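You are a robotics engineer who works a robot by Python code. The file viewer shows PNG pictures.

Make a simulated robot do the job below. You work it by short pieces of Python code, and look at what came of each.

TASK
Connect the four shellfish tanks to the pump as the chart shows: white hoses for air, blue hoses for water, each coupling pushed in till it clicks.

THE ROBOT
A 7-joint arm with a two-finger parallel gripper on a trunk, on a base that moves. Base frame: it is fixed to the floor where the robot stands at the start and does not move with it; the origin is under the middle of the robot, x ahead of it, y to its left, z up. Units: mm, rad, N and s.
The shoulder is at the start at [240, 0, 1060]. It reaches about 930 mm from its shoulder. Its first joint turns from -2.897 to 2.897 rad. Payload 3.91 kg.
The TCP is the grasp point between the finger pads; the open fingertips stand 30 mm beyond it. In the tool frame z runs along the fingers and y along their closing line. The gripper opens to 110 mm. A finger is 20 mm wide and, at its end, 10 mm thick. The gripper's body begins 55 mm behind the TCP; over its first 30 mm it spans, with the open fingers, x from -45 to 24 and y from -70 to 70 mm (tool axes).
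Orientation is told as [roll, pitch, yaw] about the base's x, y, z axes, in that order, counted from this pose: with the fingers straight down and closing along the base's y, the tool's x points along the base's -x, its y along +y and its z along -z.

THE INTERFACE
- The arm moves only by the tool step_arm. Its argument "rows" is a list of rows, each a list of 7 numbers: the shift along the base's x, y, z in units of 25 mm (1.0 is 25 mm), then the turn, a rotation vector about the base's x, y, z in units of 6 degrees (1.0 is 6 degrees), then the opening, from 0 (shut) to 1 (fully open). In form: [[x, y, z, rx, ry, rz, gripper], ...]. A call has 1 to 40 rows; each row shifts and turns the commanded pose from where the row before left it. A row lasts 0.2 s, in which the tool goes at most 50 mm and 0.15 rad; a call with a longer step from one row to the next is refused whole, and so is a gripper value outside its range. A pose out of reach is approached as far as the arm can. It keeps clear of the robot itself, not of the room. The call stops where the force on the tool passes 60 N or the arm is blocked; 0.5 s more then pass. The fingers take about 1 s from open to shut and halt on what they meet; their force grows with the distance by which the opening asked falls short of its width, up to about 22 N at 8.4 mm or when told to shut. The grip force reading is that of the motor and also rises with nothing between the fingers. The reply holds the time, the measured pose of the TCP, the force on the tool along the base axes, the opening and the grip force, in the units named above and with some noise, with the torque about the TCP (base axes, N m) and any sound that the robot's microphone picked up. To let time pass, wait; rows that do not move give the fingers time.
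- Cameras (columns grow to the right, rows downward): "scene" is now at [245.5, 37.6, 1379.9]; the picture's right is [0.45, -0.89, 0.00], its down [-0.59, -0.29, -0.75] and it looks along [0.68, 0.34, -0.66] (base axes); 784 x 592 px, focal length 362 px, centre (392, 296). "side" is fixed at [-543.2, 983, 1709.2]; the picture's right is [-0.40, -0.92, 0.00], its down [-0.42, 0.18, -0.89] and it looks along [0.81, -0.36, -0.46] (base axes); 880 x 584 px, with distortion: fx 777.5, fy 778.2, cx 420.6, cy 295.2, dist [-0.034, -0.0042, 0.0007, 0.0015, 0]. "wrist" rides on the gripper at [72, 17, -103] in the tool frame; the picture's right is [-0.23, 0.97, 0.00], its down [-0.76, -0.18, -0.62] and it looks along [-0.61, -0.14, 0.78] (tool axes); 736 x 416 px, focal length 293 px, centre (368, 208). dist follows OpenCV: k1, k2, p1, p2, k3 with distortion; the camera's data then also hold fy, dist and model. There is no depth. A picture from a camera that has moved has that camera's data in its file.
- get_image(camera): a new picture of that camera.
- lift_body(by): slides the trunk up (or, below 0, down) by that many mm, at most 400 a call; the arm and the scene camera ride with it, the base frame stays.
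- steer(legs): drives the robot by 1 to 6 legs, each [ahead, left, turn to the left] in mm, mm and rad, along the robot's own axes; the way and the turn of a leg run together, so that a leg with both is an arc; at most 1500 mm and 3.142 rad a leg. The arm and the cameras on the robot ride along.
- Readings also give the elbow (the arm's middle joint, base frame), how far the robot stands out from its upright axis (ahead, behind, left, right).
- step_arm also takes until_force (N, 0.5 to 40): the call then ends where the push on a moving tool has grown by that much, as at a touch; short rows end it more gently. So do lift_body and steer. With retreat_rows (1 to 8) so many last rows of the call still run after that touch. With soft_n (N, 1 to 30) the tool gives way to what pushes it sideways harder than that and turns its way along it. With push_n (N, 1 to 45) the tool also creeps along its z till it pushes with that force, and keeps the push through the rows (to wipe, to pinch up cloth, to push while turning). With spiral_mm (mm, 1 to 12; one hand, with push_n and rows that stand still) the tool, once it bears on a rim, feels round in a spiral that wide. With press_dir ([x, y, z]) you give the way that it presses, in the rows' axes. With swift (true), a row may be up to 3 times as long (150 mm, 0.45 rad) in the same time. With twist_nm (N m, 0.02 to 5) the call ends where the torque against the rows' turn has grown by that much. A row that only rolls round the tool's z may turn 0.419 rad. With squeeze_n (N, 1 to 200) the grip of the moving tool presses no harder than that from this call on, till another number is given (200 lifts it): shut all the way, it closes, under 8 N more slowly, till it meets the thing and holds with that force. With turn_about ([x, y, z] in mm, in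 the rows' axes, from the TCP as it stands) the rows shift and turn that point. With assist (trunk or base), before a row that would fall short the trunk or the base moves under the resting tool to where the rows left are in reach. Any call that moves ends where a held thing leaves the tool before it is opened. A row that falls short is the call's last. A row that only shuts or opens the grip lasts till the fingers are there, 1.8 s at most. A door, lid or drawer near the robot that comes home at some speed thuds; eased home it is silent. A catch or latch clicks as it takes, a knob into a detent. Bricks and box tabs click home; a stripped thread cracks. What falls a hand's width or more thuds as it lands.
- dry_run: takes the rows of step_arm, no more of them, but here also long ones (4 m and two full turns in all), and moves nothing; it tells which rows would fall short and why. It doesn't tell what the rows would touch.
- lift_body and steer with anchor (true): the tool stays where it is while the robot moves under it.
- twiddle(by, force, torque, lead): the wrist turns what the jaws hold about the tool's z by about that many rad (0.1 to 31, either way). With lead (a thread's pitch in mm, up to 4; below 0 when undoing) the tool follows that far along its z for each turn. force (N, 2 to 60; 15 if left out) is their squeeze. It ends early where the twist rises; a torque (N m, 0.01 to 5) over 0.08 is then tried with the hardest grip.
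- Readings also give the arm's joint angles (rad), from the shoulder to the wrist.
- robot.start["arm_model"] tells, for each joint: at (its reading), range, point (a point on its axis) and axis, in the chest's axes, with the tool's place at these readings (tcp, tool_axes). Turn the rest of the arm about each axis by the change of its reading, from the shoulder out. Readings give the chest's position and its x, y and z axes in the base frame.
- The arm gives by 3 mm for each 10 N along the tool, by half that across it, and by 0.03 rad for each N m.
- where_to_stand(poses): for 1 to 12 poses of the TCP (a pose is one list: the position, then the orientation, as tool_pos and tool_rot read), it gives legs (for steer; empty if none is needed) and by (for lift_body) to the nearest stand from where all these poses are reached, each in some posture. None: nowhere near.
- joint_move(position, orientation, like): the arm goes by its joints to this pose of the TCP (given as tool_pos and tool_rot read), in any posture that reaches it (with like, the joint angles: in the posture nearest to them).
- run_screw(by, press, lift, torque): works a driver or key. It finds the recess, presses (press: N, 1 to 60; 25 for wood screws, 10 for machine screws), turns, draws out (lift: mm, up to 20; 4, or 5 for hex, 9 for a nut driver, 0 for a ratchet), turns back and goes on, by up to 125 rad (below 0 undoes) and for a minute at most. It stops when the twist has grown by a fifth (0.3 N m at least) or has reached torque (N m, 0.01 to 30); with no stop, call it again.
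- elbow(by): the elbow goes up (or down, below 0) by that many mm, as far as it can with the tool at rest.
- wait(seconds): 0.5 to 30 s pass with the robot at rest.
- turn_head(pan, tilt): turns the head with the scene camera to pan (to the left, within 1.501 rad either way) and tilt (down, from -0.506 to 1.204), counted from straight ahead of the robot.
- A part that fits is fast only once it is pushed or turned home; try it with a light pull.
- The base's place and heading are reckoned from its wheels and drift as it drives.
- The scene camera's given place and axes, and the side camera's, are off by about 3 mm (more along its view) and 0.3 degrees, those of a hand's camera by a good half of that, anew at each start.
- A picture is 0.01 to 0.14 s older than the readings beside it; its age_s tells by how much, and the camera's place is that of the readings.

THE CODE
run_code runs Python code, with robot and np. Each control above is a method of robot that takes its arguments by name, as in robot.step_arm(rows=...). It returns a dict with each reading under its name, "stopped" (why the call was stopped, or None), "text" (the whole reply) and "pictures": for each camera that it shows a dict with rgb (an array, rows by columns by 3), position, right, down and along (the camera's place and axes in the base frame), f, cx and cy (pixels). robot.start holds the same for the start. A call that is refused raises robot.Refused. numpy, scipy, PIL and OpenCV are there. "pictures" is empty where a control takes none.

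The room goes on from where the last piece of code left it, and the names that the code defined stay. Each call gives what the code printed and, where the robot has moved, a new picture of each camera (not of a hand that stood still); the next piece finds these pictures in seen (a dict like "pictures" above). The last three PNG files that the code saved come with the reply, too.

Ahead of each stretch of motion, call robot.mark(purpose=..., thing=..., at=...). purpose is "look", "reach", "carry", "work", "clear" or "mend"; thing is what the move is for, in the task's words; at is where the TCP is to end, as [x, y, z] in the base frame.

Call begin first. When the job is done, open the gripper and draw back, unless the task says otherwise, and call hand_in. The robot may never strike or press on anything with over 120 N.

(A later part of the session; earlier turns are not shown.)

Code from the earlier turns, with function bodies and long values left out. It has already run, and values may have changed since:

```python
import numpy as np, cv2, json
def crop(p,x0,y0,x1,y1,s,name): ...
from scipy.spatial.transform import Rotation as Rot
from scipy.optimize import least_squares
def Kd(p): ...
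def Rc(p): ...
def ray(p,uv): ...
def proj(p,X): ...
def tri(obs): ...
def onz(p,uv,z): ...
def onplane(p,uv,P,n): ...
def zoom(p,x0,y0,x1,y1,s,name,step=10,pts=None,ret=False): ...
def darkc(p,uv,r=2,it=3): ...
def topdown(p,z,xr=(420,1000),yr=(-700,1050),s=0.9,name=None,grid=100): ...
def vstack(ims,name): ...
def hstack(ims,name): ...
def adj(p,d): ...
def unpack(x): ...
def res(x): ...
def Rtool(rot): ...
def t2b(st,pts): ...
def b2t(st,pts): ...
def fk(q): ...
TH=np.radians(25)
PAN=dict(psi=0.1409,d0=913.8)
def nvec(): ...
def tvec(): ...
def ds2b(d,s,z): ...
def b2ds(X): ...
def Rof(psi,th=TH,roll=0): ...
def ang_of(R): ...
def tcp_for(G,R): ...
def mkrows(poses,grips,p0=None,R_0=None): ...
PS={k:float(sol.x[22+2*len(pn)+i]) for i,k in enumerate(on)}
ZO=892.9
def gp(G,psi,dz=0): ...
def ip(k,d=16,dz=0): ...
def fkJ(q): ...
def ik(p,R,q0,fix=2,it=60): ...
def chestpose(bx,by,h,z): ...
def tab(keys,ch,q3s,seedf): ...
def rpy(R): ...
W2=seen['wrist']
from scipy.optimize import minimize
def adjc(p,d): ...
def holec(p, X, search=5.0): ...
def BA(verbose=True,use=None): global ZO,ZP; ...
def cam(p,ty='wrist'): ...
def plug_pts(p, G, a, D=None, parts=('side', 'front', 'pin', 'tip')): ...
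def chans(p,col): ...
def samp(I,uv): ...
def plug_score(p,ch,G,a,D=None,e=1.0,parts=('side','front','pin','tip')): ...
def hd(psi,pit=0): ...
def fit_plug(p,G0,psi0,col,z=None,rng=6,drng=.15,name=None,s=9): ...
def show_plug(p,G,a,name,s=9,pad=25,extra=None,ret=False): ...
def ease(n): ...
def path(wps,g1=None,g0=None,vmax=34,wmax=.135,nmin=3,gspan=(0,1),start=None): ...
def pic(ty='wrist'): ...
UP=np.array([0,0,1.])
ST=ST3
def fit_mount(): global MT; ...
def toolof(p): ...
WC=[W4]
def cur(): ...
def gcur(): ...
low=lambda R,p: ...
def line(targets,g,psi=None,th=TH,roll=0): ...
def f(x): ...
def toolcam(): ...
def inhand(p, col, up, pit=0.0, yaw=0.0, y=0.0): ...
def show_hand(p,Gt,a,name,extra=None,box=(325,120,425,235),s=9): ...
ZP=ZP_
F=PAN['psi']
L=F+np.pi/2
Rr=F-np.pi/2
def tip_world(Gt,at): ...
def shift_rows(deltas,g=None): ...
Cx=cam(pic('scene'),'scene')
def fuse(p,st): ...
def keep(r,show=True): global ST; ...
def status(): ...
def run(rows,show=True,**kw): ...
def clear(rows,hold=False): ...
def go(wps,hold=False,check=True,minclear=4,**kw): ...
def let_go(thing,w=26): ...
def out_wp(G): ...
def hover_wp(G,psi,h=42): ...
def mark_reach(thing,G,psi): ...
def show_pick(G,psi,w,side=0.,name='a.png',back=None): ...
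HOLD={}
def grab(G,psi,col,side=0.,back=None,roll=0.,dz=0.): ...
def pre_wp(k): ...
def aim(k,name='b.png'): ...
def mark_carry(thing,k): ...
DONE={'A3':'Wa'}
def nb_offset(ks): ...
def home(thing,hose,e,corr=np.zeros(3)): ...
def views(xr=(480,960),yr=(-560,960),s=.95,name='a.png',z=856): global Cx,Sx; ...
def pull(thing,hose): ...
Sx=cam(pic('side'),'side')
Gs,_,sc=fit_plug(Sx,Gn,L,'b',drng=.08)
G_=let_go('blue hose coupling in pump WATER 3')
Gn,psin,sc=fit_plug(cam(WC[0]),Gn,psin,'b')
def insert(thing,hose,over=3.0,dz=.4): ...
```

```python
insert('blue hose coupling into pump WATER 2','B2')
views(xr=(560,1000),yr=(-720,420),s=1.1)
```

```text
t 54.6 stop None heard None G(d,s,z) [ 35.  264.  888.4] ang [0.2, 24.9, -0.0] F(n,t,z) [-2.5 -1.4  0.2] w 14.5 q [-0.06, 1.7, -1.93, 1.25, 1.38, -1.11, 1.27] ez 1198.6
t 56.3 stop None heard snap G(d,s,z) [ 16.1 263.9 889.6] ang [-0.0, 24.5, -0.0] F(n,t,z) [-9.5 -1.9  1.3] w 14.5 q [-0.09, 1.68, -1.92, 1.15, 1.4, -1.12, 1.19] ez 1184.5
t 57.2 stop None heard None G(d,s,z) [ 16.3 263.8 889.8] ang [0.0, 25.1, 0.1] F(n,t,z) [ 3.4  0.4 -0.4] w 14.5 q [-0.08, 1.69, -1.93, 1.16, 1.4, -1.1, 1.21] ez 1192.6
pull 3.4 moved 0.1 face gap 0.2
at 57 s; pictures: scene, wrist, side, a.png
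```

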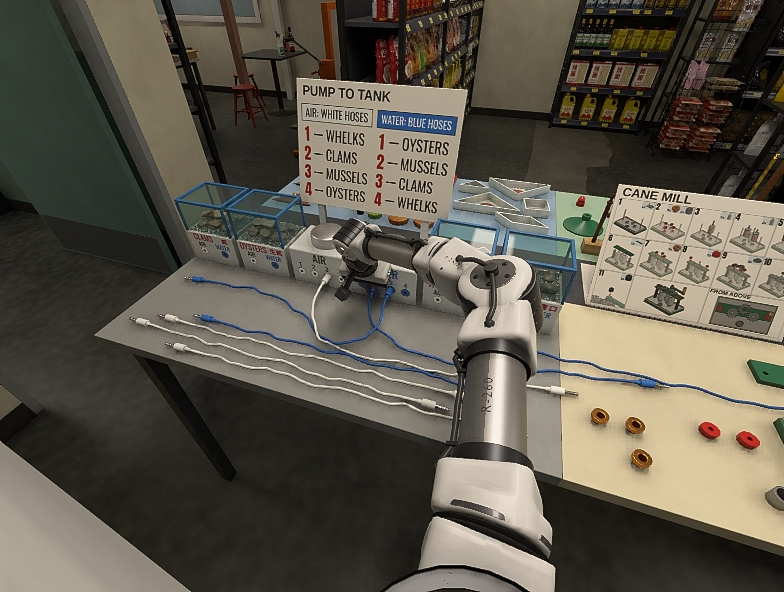

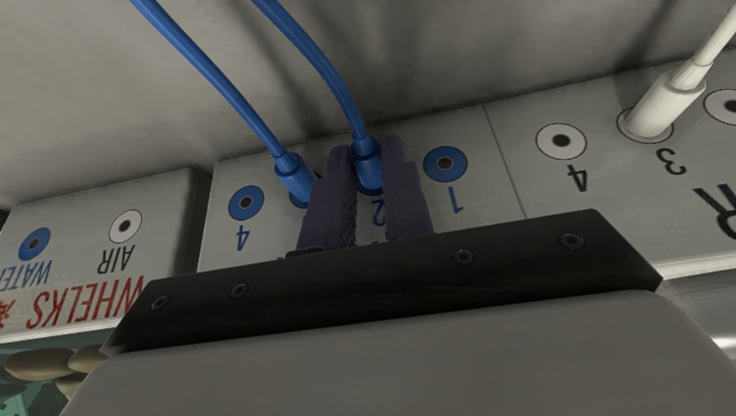

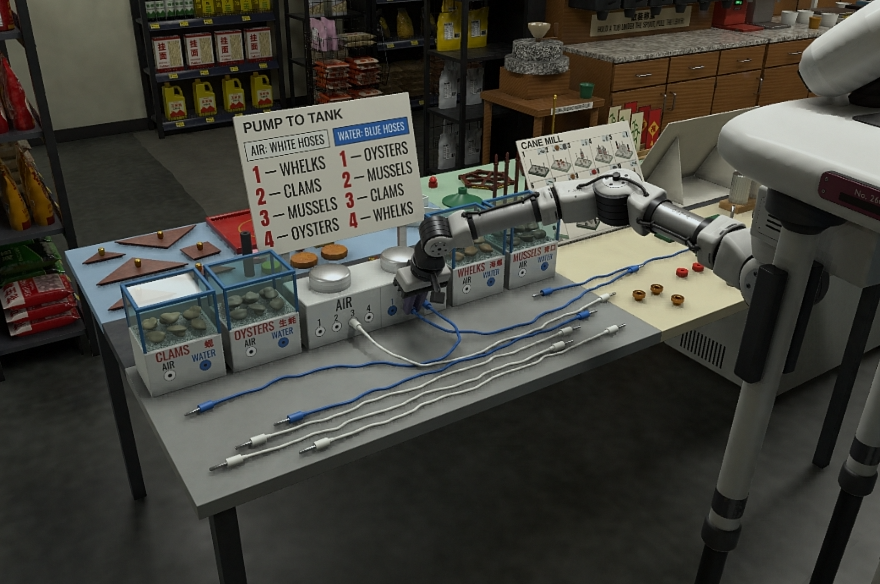

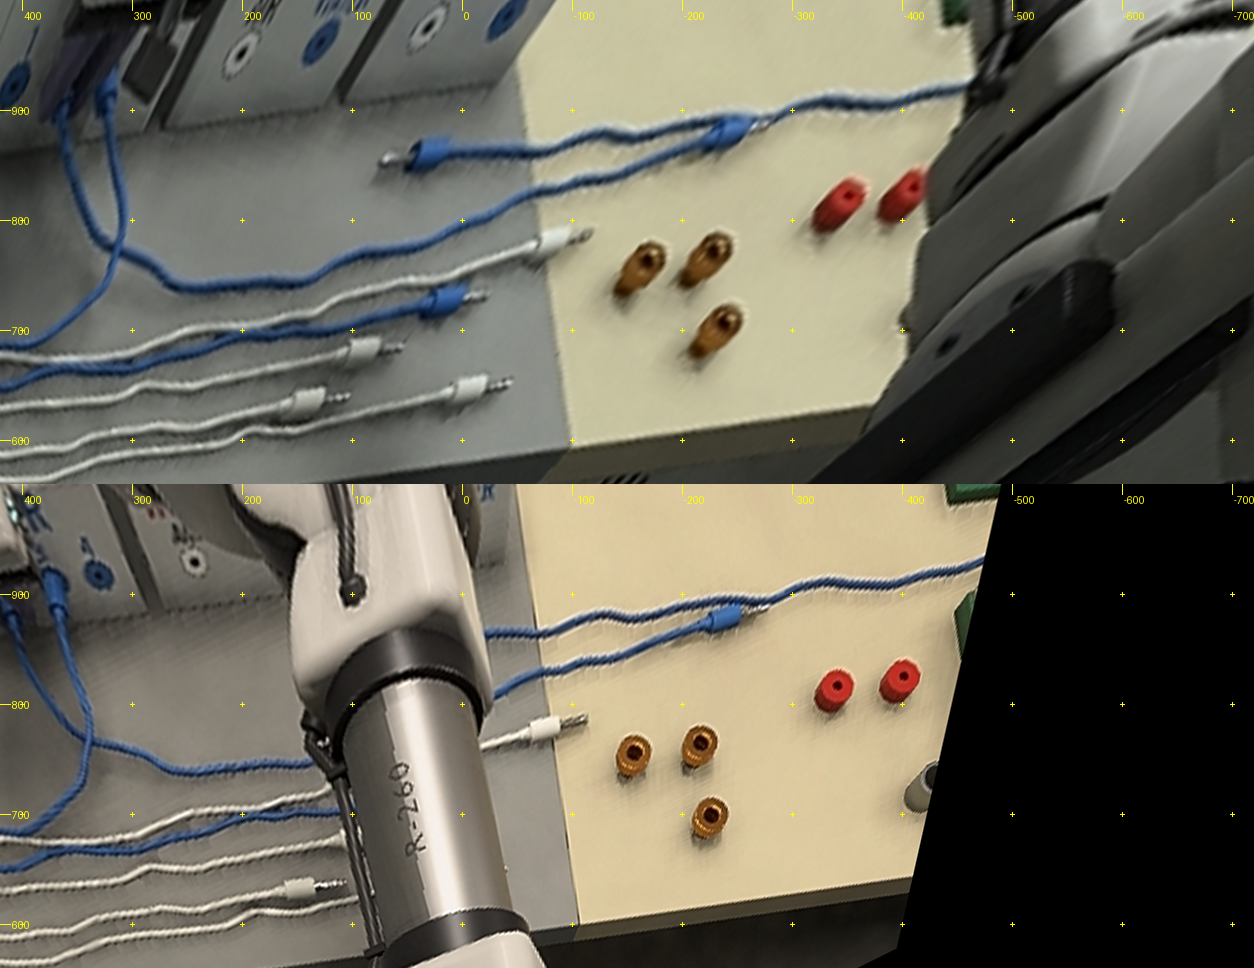

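```python
robot.mark(purpose='look',thing='far end of the blue hose',at=cur()[0].tolist())
keep(robot.turn_head(pan=-0.15,tilt=0.72));WC[0]=fuse(pic(),ST)
Cx=cam(pic('scene'),'scene');topdown(Cx,856,xr=(640,1080),yr=(-850,-100),s=1.3,name='a.png')
```

```text
at 59 s; pictures: scene, wrist, side, a.png
```

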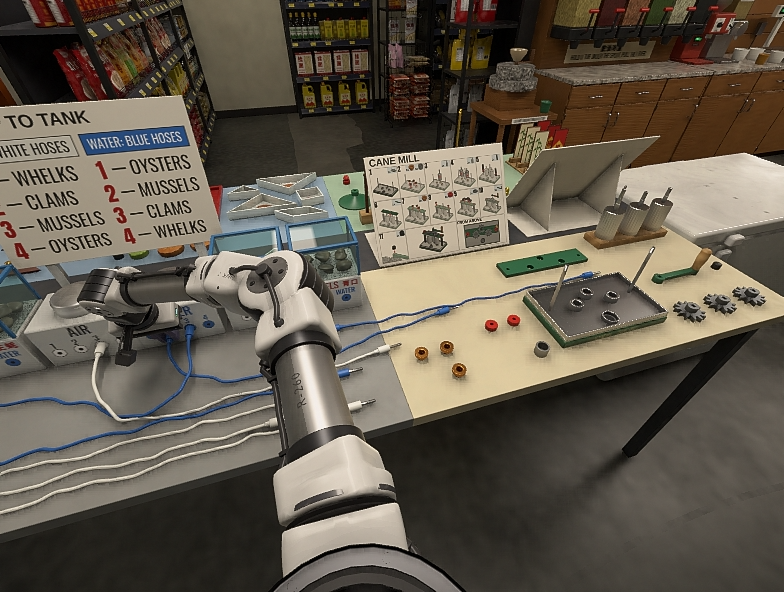

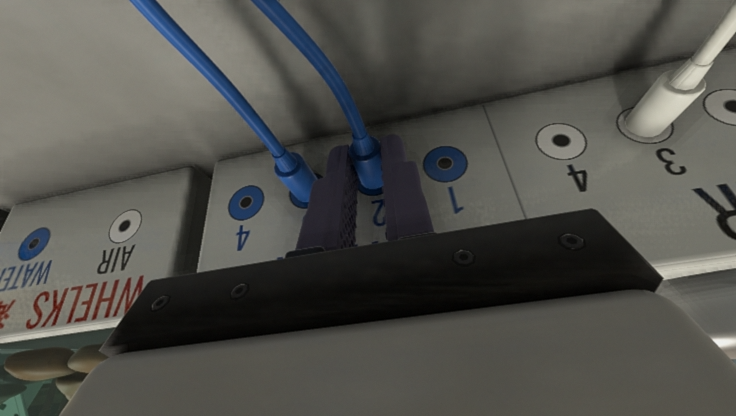

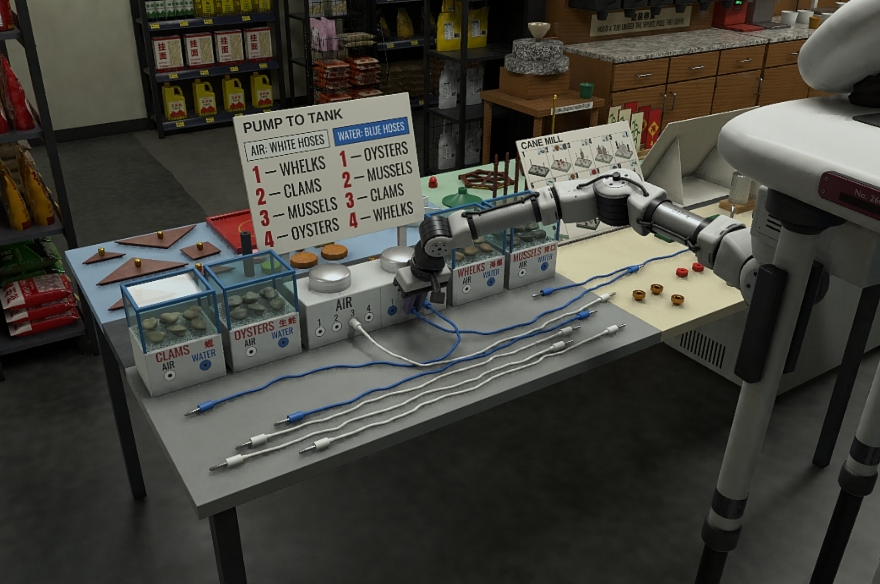

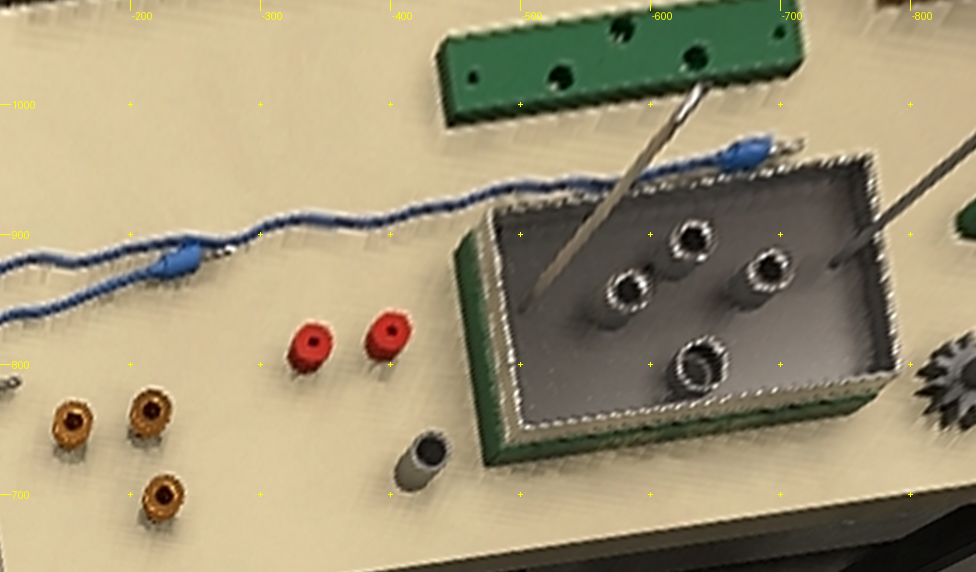

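```python
CREF=Cx
Sx=cam(pic('side'),'side')
Gn,_,sc=fit_plug(Sx,np.array([857,33,ZP]),L,'b',drng=.0);print(b2ds(Gn),sc);psin=L;RL=-.07
G_=let_go('blue hose coupling in pump WATER 2')
mark_reach('blue hose coupling',Gn,psin)
hw_=hover_wp(Gn,psin)
go([out_wp(G_),(ds2b(95,160,955),F+.45),(ds2b(95,-40,940),L-.15,TH,RL),(hw_[0]-nvec()*3,psin,TH,RL)],g1=26/110,minclear=6)
Gn,psin,sc=fit_plug(cam(WC[0]),Gn,psin,'b');print(b2ds(Gn),np.degrees(psin-F),sc)
show_pick(Gn,psin,26)
for k in('MA','KW','KA'):
    X=ds2b(0,PS[k],ZO);print(k,proj(cam(WC[0]),X))
```

```text
[ 63.3 -90.6 857.8] 0.638798365294104
rows 20 clear 10.4 t 63.8 stop None heard None G(d,s,z) [ 68.  -92.2 898.7] ang [89.7, 24.6, -3.8] F(n,t,z) [-0.4  0.1  0.4] w 26.6 q [0.75, 1.51, -1.63, 1.28, 1.92, -1.28, -1.26] ez 1137.2
[ 65.6 -88.  857.8] 90.02548348702227 0.6364040497878627
MA [275.3 190.3]
KW [324.3 239.6]
KA [344.9 260.3]
at 64 s; pictures: scene, wrist, side, a.png
```

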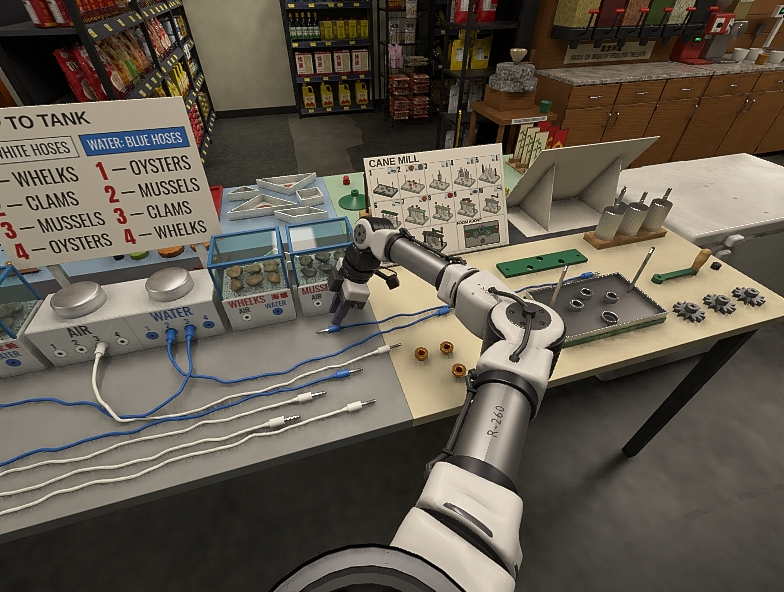

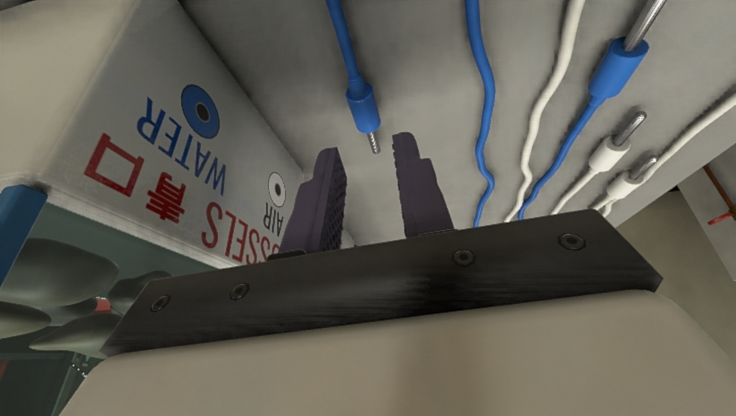

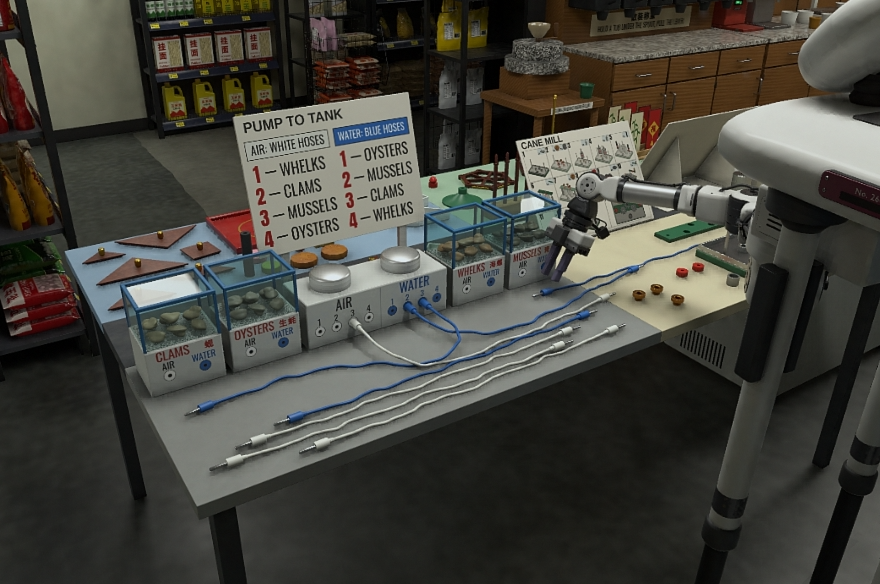

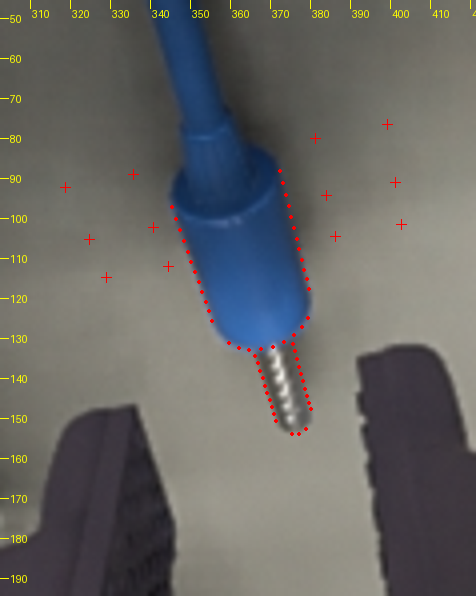

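```python
grab(Gn,psin,'b',roll=RL,dz=.6)
mark_carry('blue hose coupling to pump WATER 4','W4')
go([(ds2b(72,-70,885),L,TH,RL),(ds2b(84,60,912),L-.1),(ds2b(90,165,915),L-.65),(ds2b(78,190,900),F+.25),pre_wp('W4')],hold=True,vmax=26)
aim('W4')
```

```text
down: Fz 0.2 z 859.3 stop None
t 66.3 stop None heard None G(d,s,z) [ 64.6 -90.  859.2] ang [90.2, 25.2, -4.0] F(n,t,z) [ 0.1 -0.4 -0.6] w 14.2 q [0.74, 1.47, -1.67, 1.24, 1.91, -1.24, -1.31] ez 1116.0
seat 3.7 up -1.5
rows 27 clear 13.3 t 72.1 stop None heard None G(d,s,z) [ 62.3 192.2 891.2] ang [-0.1, 25.2, -0.1] F(n,t,z) [-0.1 -0.2 -0.2] w 14.7 q [0.15, 1.78, -1.94, 1.53, 1.35, -1.08, 1.35] ez 1221.3
W4 hole [  0.   -0.3 888.9] sc 57 rad 3.53 tip [ 15.6   5.8 890. ] seat 3.7 was 3.7
at 72 s; pictures: scene, wrist, side, b.png
```

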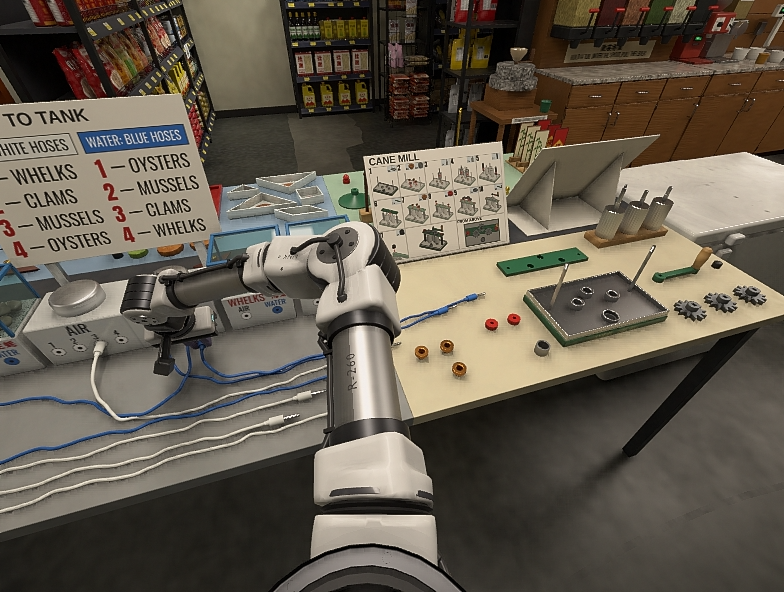

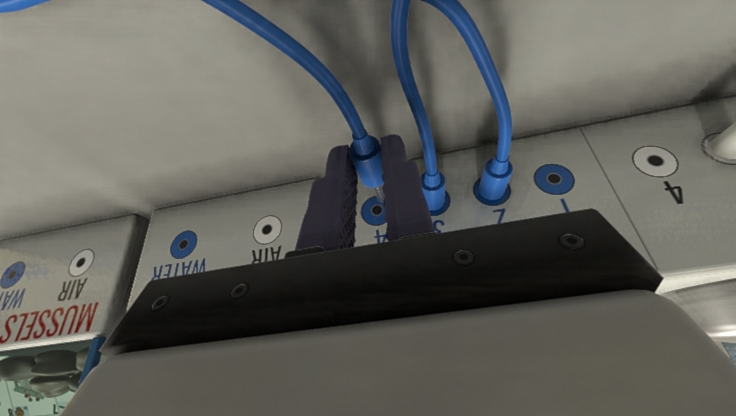

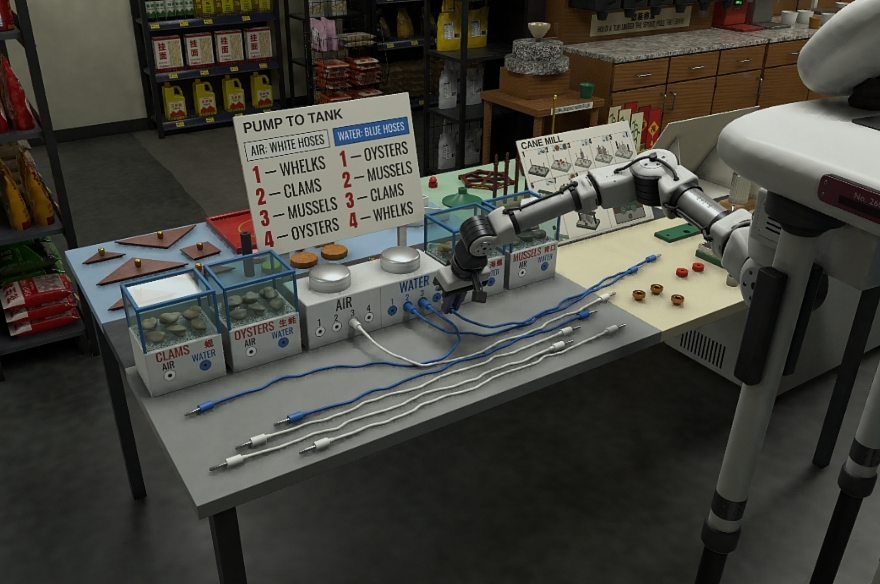

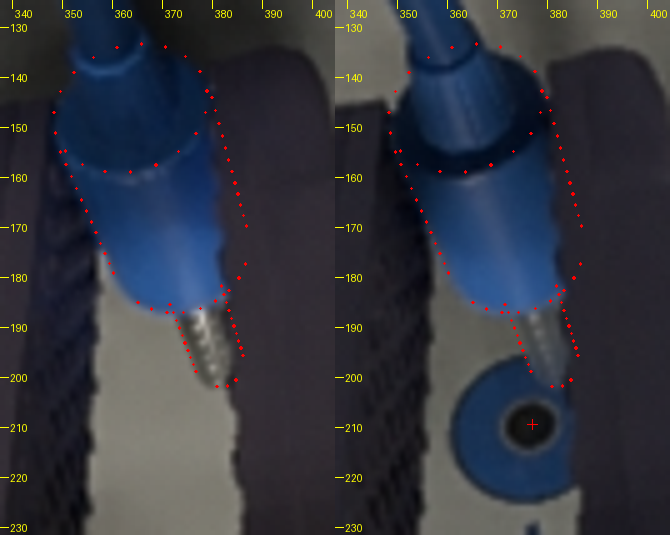

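```python
HOLD['H']=HOLD['H']-tvec()*.3
insert('blue hose coupling into pump WATER 4','B3',dz=.8)
views(xr=(540,980),yr=(-420,420),s=1.3)
```

```text
t 74.4 stop None heard None G(d,s,z) [ 37.3 186.  890.4] ang [-0.2, 25.1, -0.2] F(n,t,z) [-1.  -0.9 -0.7] w 14.7 q [0.13, 1.75, -1.94, 1.43, 1.37, -1.06, 1.27] ez 1212.4
t 76.2 stop None heard snap G(d,s,z) [ 18.3 186.2 890.5] ang [-0.2, 24.6, -0.3] F(n,t,z) [-8.9 -2.7  0.1] w 14.7 q [0.1, 1.72, -1.93, 1.33, 1.39, -1.07, 1.19] ez 1205.2
t 77.1 stop None heard None G(d,s,z) [ 17.8 185.8 891.1] ang [-0.1, 25.2, -0.2] F(n,t,z) [ 4.1  0.  -1.9] w 14.7 q [0.11, 1.75, -1.95, 1.35, 1.4, -1.05, 1.21] ez 1205.6
pull 4.1 moved -0.5 face gap 0.6
at 77 s; pictures: scene, wrist, side, a.png
```

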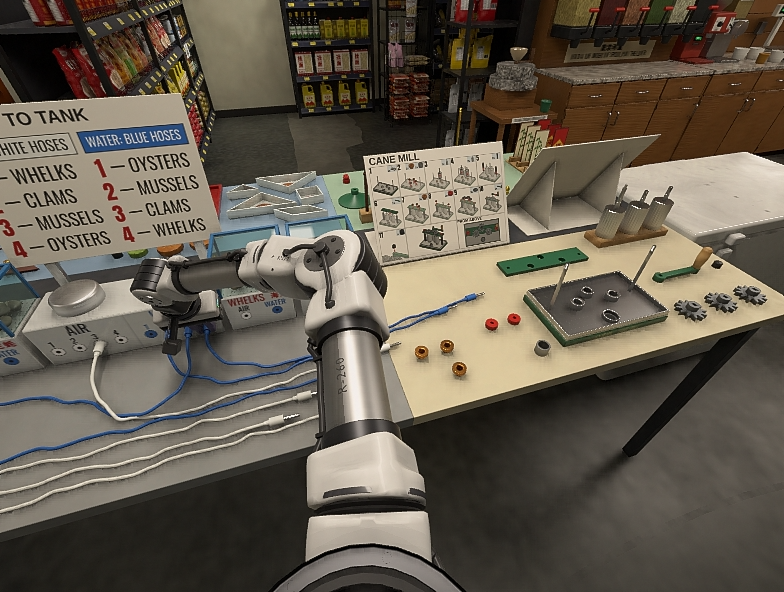

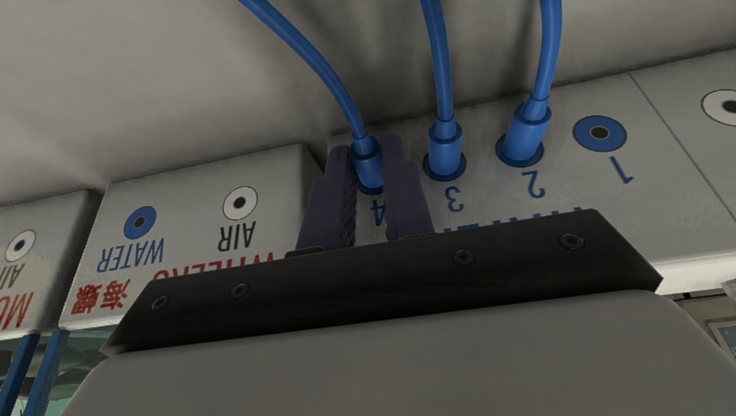

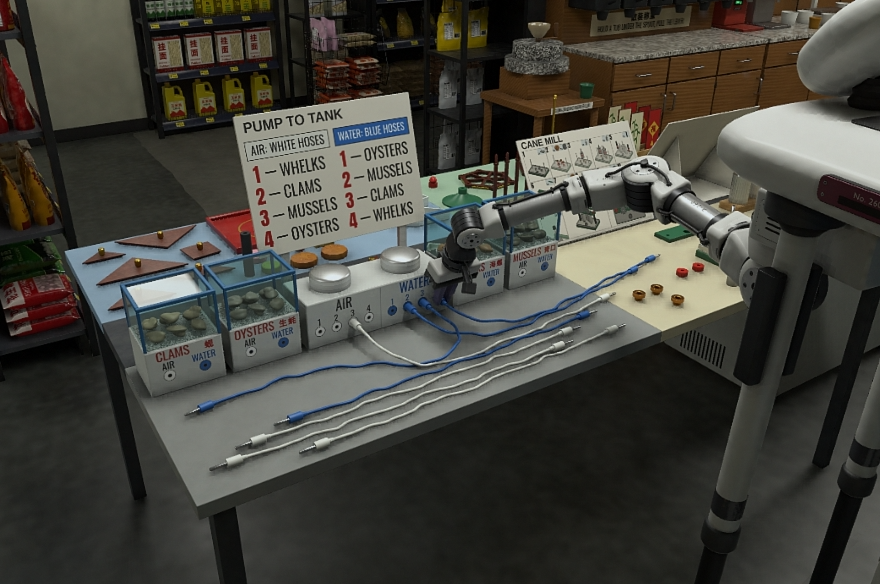

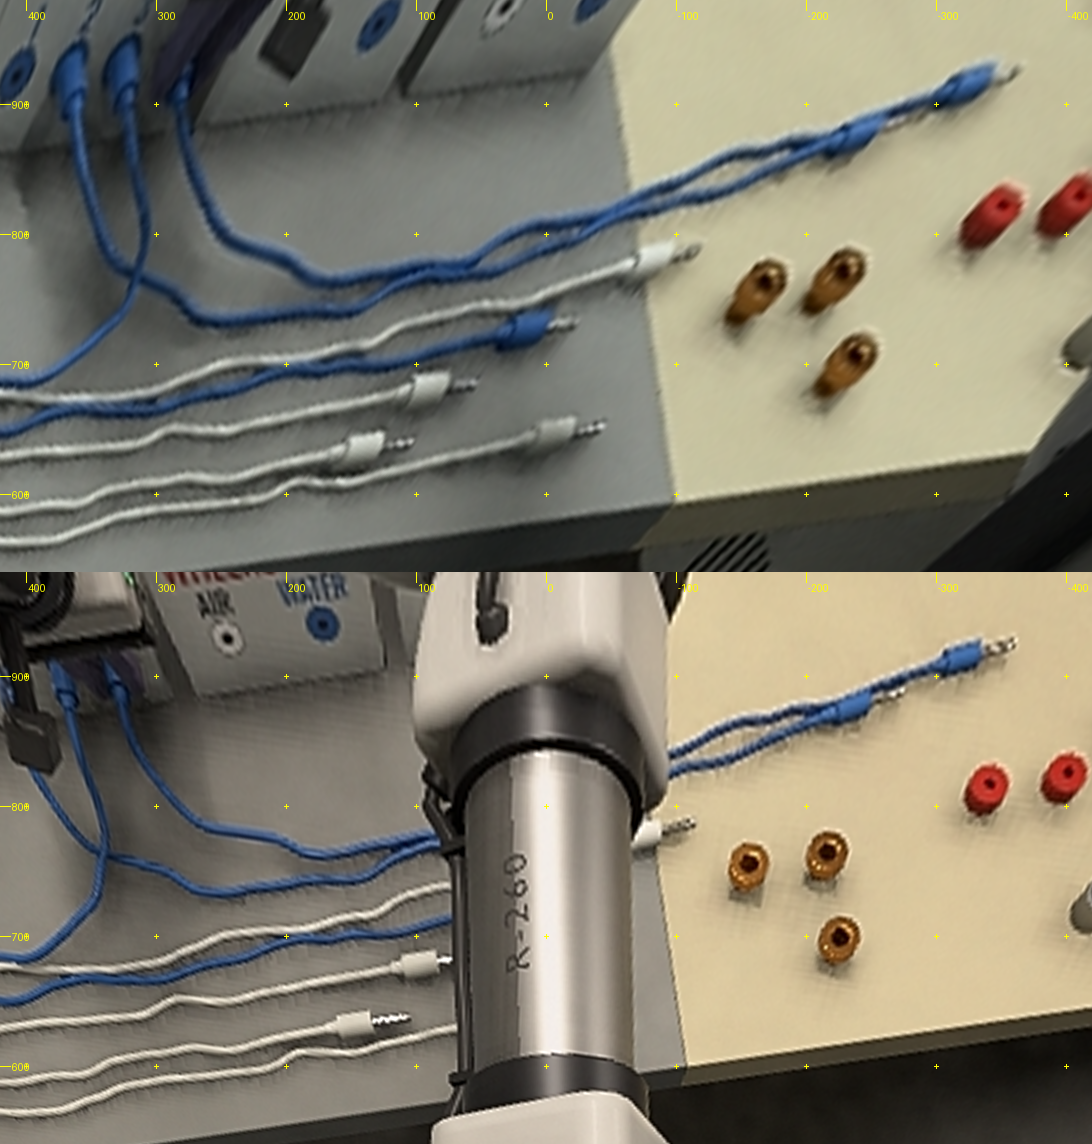

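```python
print('wet floor sign base',onz(cam(W2),(560,47),0),onz(cam(W2),(510,112),0))
G_=let_go('blue hose coupling in pump WATER 4')
Sx=cam(pic('side'),'side')
Gn,psin,sc=fit_plug(Sx,onz(Sx,(208.5,406.5),ZP),L,'b',drng=.15);print(b2ds(Gn),np.degrees(psin-F),sc)
mark_reach('blue hose coupling',Gn,psin)
go([out_wp(G_),(ds2b(120,240,965),F+.7),(ds2b(178,300,975),L)],g1=30/110)
r=keep(robot.steer(legs=[[0,418,0]]));print(r['robot x, y, heading'],r['stopped'])
keep(robot.turn_head(pan=0.16,tilt=0.8));WC[0]=fuse(pic(),ST);status()
```

```text
wet floor sign base [-175.6 1230.4    0. ] [ -94.7 1585.6    0. ]
[ 88.2 758.2 857.8] 110.65307082654093 0.5893673542753672
rows 21 clear 12.3 t 82.6 stop None heard None G(d,s,z) [178.9 299.7 974.5] ang [90.1, 24.7, -0.1] F(n,t,z) [0.6 0.5 0.2] w 30.0 q [0.21, 1.67, -1.61, 1.59, 1.82, -1.13, -0.38] ez 1197.1
[6.1, 433.7, -0.009] None
t 87.5 stop None heard None G(d,s,z) [108.9 717.  974.3] ang [89.3, 24.8, -0.2] F(n,t,z) [ 0.1 -0.2 -0.4] w 30.0 q [0.21, 1.67, -1.61, 1.59, 1.82, -1.12, -0.38] ez 1197.7
at 88 s; pictures: scene, wrist, side
```

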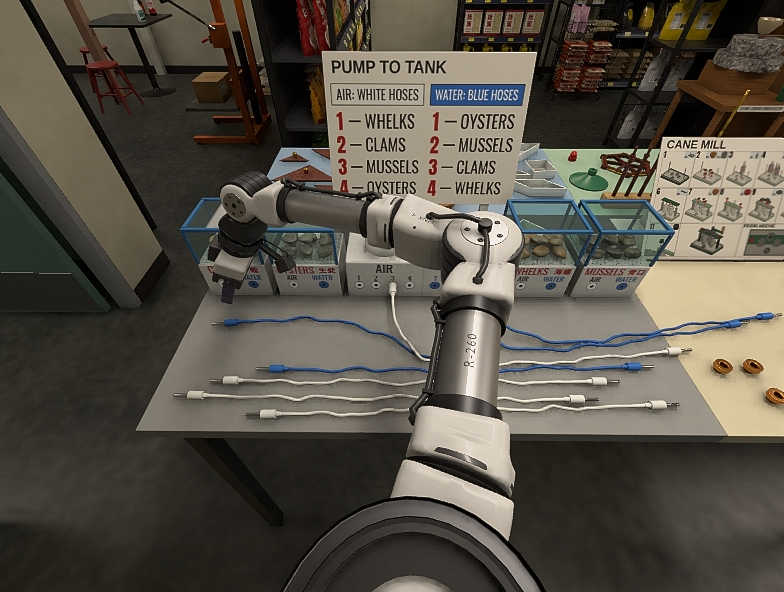

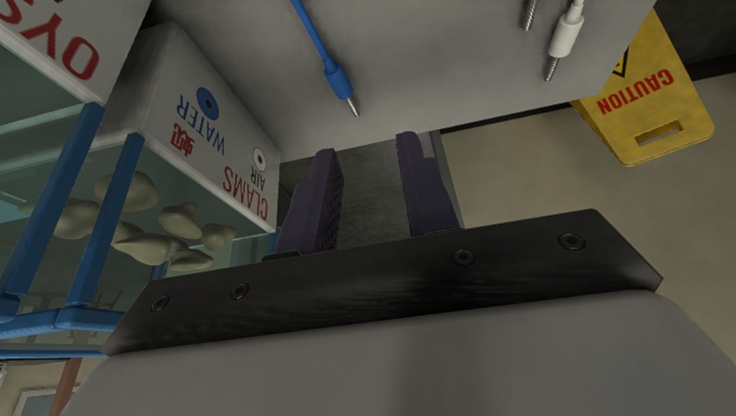

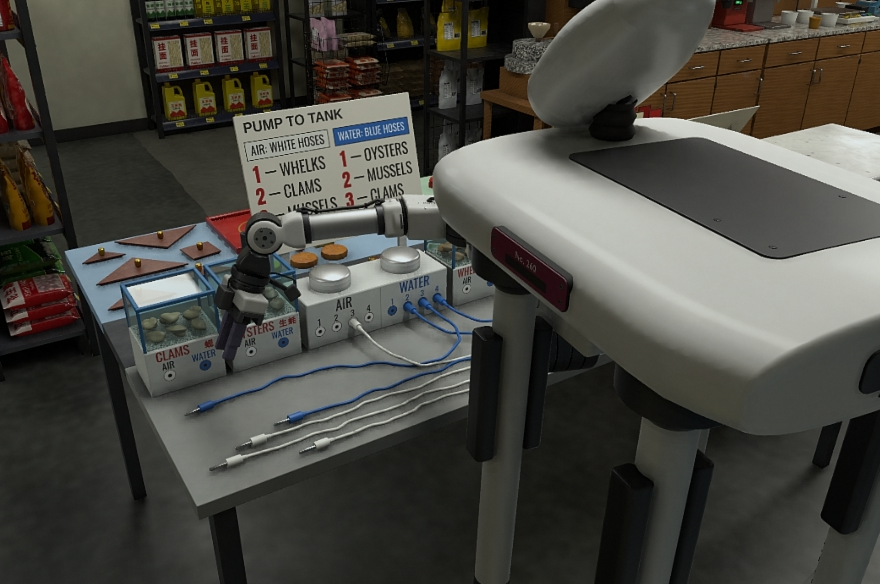

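```python
PS0=dict(PS);PAN0=dict(PAN);SOFF=[0.]
def port_at(k,psi,d0,so):
    return np.array([np.cos(psi),np.sin(psi),0])*d0+np.array([-np.sin(psi),np.cos(psi),0])*(PS0[k]+so)+UP*ZO
REG=[]
def register(new,prior=(.02,20,20)):
    global F,L,Rr
    REG.extend(new);x0=np.array([PAN['psi'],PAN['d0'],SOFF[0]])
    ps=[]
    for o in REG:
        if not any(o[0] is q for q,_ in ps):ps.append((o[0],o[3]))
    def rs(x):
        r=[];e=x[3:].reshape(-1,6)
        for j,(q,ty) in enumerate(ps):
            c=adjc(q,e[j])
            for p,k,uv,_ in REG:
                if p is q:r+=list((proj(c,port_at(k,*x[:3]))-uv)/.35)
            r+=list(e[j]/(np.array([.6]*3+[.0015]*3) if ty=='wrist' else np.array([1.5]*3+[.002]*3)))
        return np.r_[r,(x[:3]-x0)/np.array(prior)]
    s=least_squares(rs,np.r_[x0,np.zeros(6*len(ps))],x_scale='jac',loss='soft_l1',f_scale=2)
    PAN.update(psi=s.x[0],d0=s.x[1]);SOFF[0]=s.x[2]
    for k in PS0:PS[k]=PS0[k]+SOFF[0]
    F=PAN['psi'];L=F+np.pi/2;Rr=F-np.pi/2
    print('reg',np.round(s.x[:3],4).tolist(),'change',np.round(s.x[:3]-x0,4).tolist(),'rms',np.sqrt((s.fun**2).mean()).round(2))
def sidecam():
    q=cam(pic('side'),'side');R=Rot.from_euler('z',PAN['psi']-PAN0['psi']).as_matrix()
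    a=port_at('A3',PAN0['psi'],PAN0['d0'],0);b=port_at('A3',PAN['psi'],PAN['d0'],SOFF[0])
    q['position']=R@(q['position']-a)+b
    for k in('right','down','along'):q[k]=R@q[k]
    return q
def wobs(ks,search=4,minsc=35):
    p=cam(WC[0]);o=[]
    for k in ks:
        uv,Xn,sc,rad=holec(p,ds2b(0,PS[k],ZO),search);print(k,b2ds(Xn)-[0,PS[k],0],round(sc),round(rad,2),end=' | ')
        if sc>minsc and 3.1<rad<4.3:o.append((p,k,uv,'wrist'))
    print();return o
def cobs(ks):
    o=[]
    for k in ks:
        uv,Xn,sc,rad=holec(Cx,ds2b(0,PS[k],ZO),8);print(k,b2ds(Xn)-[0,PS[k],0],round(sc),end=' | ');o.append((Cx,k,darkc(Cx,uv),'scene'))
    print();return o
Cx=cam(pic('scene'),'scene')
o1=wobs(['CW','CA'],9);o2=cobs(['CW','OW','A1','A2','A4','MA','MW','KW'])
zoom(Cx,200,260,650,305,3.4,'a.png',step=20,pts=[o[2] for o in o2])
```

```text
CW [  0.   -5.9 894.7] 47 3.37 | CA [  0.   -8.9 895.2] 82 3.59 | 
CW [  0.   -3.7 893.2] 24 | OW [  0.   -2.5 892.6] 29 | A1 [  0.   -1.9 892.6] 108 | A2 [  0.   -1.8 892.6] 110 | A4 [  0.   -1.1 892.4] 112 | MA [  0.    0.5 891. ] 110 | MW [  0.    0.6 890.6] 30 | KW [  0.    0.2 891.4] 31 |
at 88 s; pictures: a.png
```

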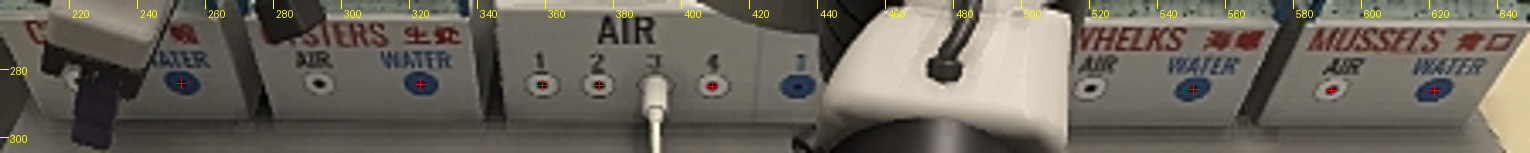

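```python
register(o1+o2+cobs(['OA','W1','KA']))
Gn,psin,sc=fit_plug(cam(WC[0]),Gn,L+.2,'b',rng=9,drng=.225);print(b2ds(Gn),np.degrees(psin-F),sc)
mark_reach('blue hose coupling',Gn,psin)
go([hover_wp(Gn,psin)],vmax=22)
Gn,psin,sc=fit_plug(cam(WC[0]),Gn,psin,'b');print(b2ds(Gn),np.degrees(psin-F),sc)
show_pick(Gn,psin,30)
```

```text
OA [ -0.   -2.9 892.9] 98 | W1 [  0.   -0.8 891.7] 30 | KA [  0.   -0.1 891.5] 115 | 
reg [0.1398, 918.1921, 0.4963] change [-0.0025, 2.436, 0.4963] rms 0.24
[ 90.  760.1 857.8] 104.1566007217982 0.5643554430480975
rows 4 clear 15.4 t 88.7 stop None heard None G(d,s,z) [ 90.3 759.7 899.4] ang [104.0, 24.8, 0.3] F(n,t,z) [-0.9  0.2 -0.1] w 30.0 q [0.03, 1.52, -1.63, 1.28, 1.84, -1.18, -0.78] ez 1139.5
[ 90.8 762.1 857.8] 97.26350719466198 0.49461731308213386
at 89 s; pictures: scene, wrist, side, a.png
```

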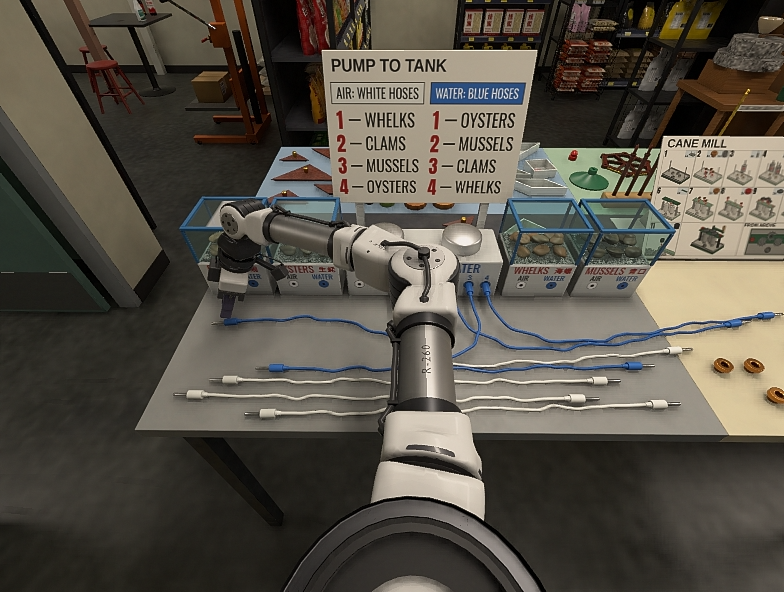

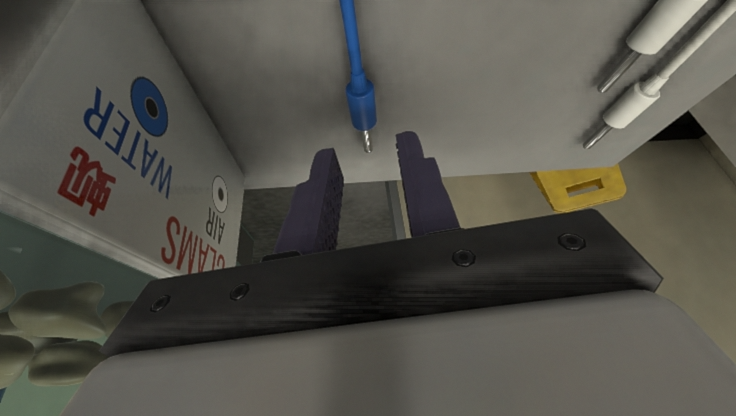

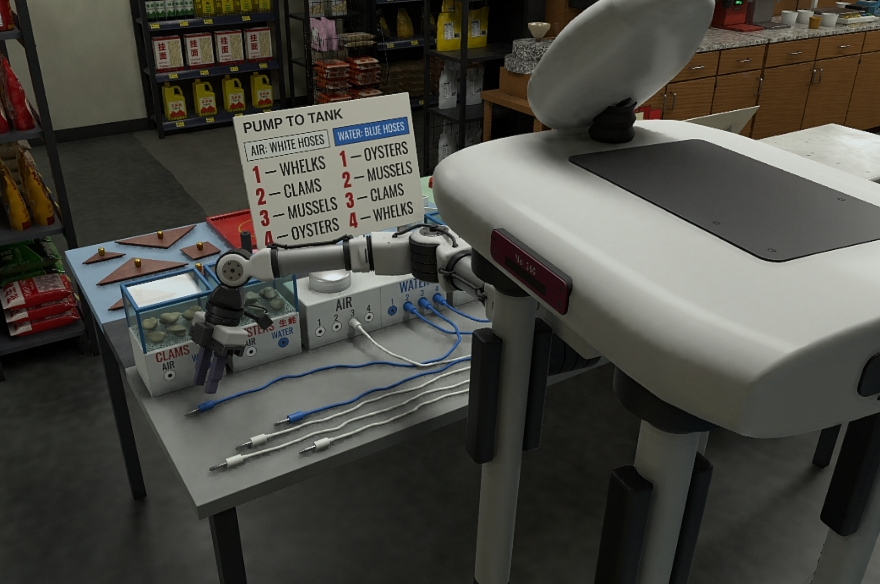

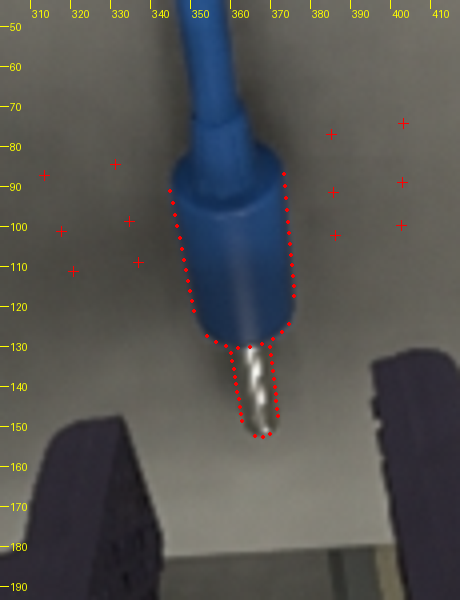

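```python
Wprev=o1[0][0];Sx=sidecam();Cx=cam(pic('scene'),'scene')
def fit3(views_,G,psi,col,pits=(0,-.15),wts=None):
    vs=[(p,chans(p,col)) for p in views_];wts=wts or [1]*len(vs);out=[]
    f=lambda x:-sum(w*plug_score(p,ch,x[:3],hd(x[3]/30,x[4]/30)) for w,(p,ch) in zip(wts,vs))/sum(wts)
    for pt in pits:
        x=np.r_[G[:2],ZP-pt*12,psi*30,pt*30]
        for _ in range(2):x=minimize(f,x,method='Nelder-Mead',options=dict(initial_simplex=np.vstack([x,x+np.eye(5)*1.]),xatol=.03,fatol=1e-4)).x
        out.append((-f(x),x))
    for sc,x in out:print('fit3',round(sc,3),b2ds(x[:3]),'hd',round(np.degrees(x[3]/30-F),1),'pitch',round(np.degrees(x[4]/30),1))
    sc,x=max(out,key=lambda t:t[0]);return x[:3],x[3]/30,x[4]/30
G3_,ps3,pt3=fit3([cam(WC[0]),Wprev,Sx],Gn,psin,'b',wts=[1,1,.6])
hstack([show_plug(p,G3_,hd(ps3,pt3),None,s=s,pad=pad,ret=True) for p,s,pad in((cam(WC[0]),5,14),(Wprev,7,12),(Sx,11,14))],'a.png')
```

```text
fit3 0.462 [ 90.4 759.4 859.5] hd 97.8 pitch 4.0
fit3 0.456 [ 90.7 760.4 859.9] hd 100.1 pitch -12.0
at 89 s; pictures: a.png
```

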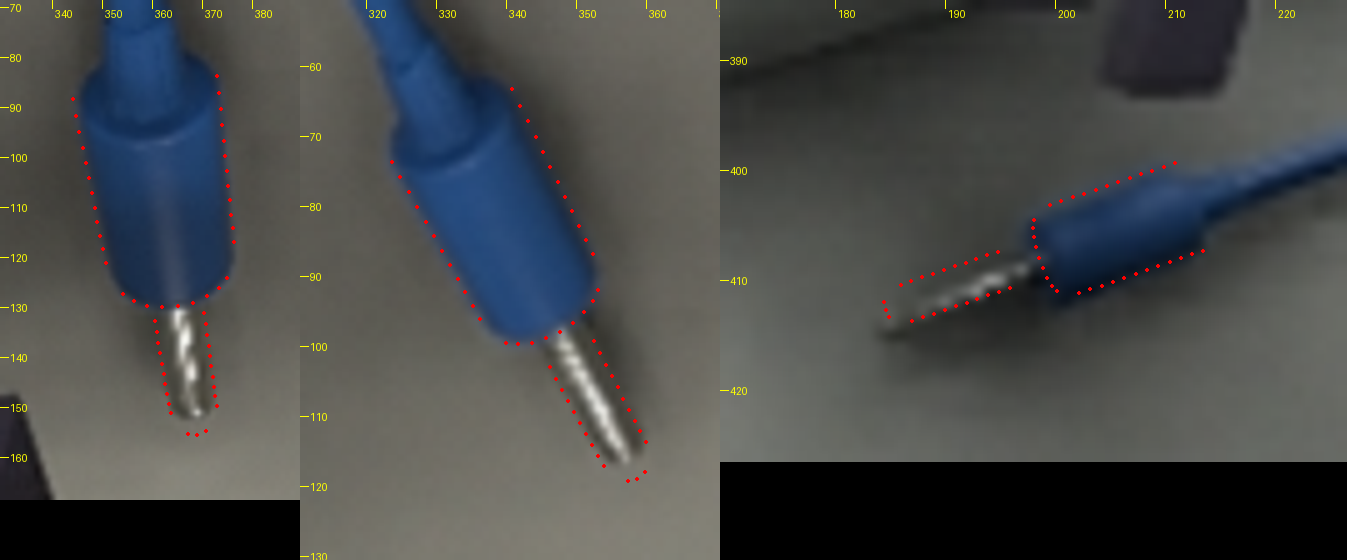

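```python
register(wobs(['CW','CA']))
psin=F+np.radians(98)
grab(Gn,psin,'b')
mark_carry('blue hose coupling to the clams WATER port','CW')
go([(ds2b(92,760,885),psin-.15),(ds2b(88,750,903),F+.8),(ds2b(74,740,897),F+.2),pre_wp('CW')],hold=True,vmax=26)
register(wobs(['CA','OA','OW']))
aim('CW')
```

```text
CW [ -0.    2.5 887.8] 48 3.66 | CA [ -0.    2.9 888. ] 72 3.96 | 
reg [0.1394, 917.4195, 1.6694] change [-0.0005, -0.7726, 1.1731] rms 0.36
down: Fz -0.7 z 858.3 stop None
t 90.9 stop None heard None G(d,s,z) [ 89.3 759.5 858. ] ang [98.2, 25.1, -0.4] F(n,t,z) [-0.4  0.5 -0.3] w 15.0 q [0.05, 1.46, -1.69, 1.32, 1.76, -1.07, -0.67] ez 1121.5
seat 1.8 up -0.3
rows 16 clear 15.8 t 94.5 stop None heard None G(d,s,z) [ 61.9 736.1 891.5] ang [-0.3, 25.1, 0.2] F(n,t,z) [-0.2 -0.1 -1. ] w 15.0 q [-0.09, 1.71, -1.89, 1.5, 1.28, -1.22, 1.54] ez 1202.6
CA [  0.   -0.3 890.1] 105 3.87 | OA [  0.   -0.2 890.1] 108 3.87 | OW [  0.   -0.4 890.1] 58 3.55 | 
reg [0.139, 917.16, 1.9084] change [-0.0004, -0.2595, 0.2389] rms 0.35
CW hole [  0.    0.1 890.2] sc 52 rad 3.49 tip [ 16.2   6.5 891.2] seat 2.7 was 1.8
at 95 s; pictures: scene, wrist, side, b.png
```

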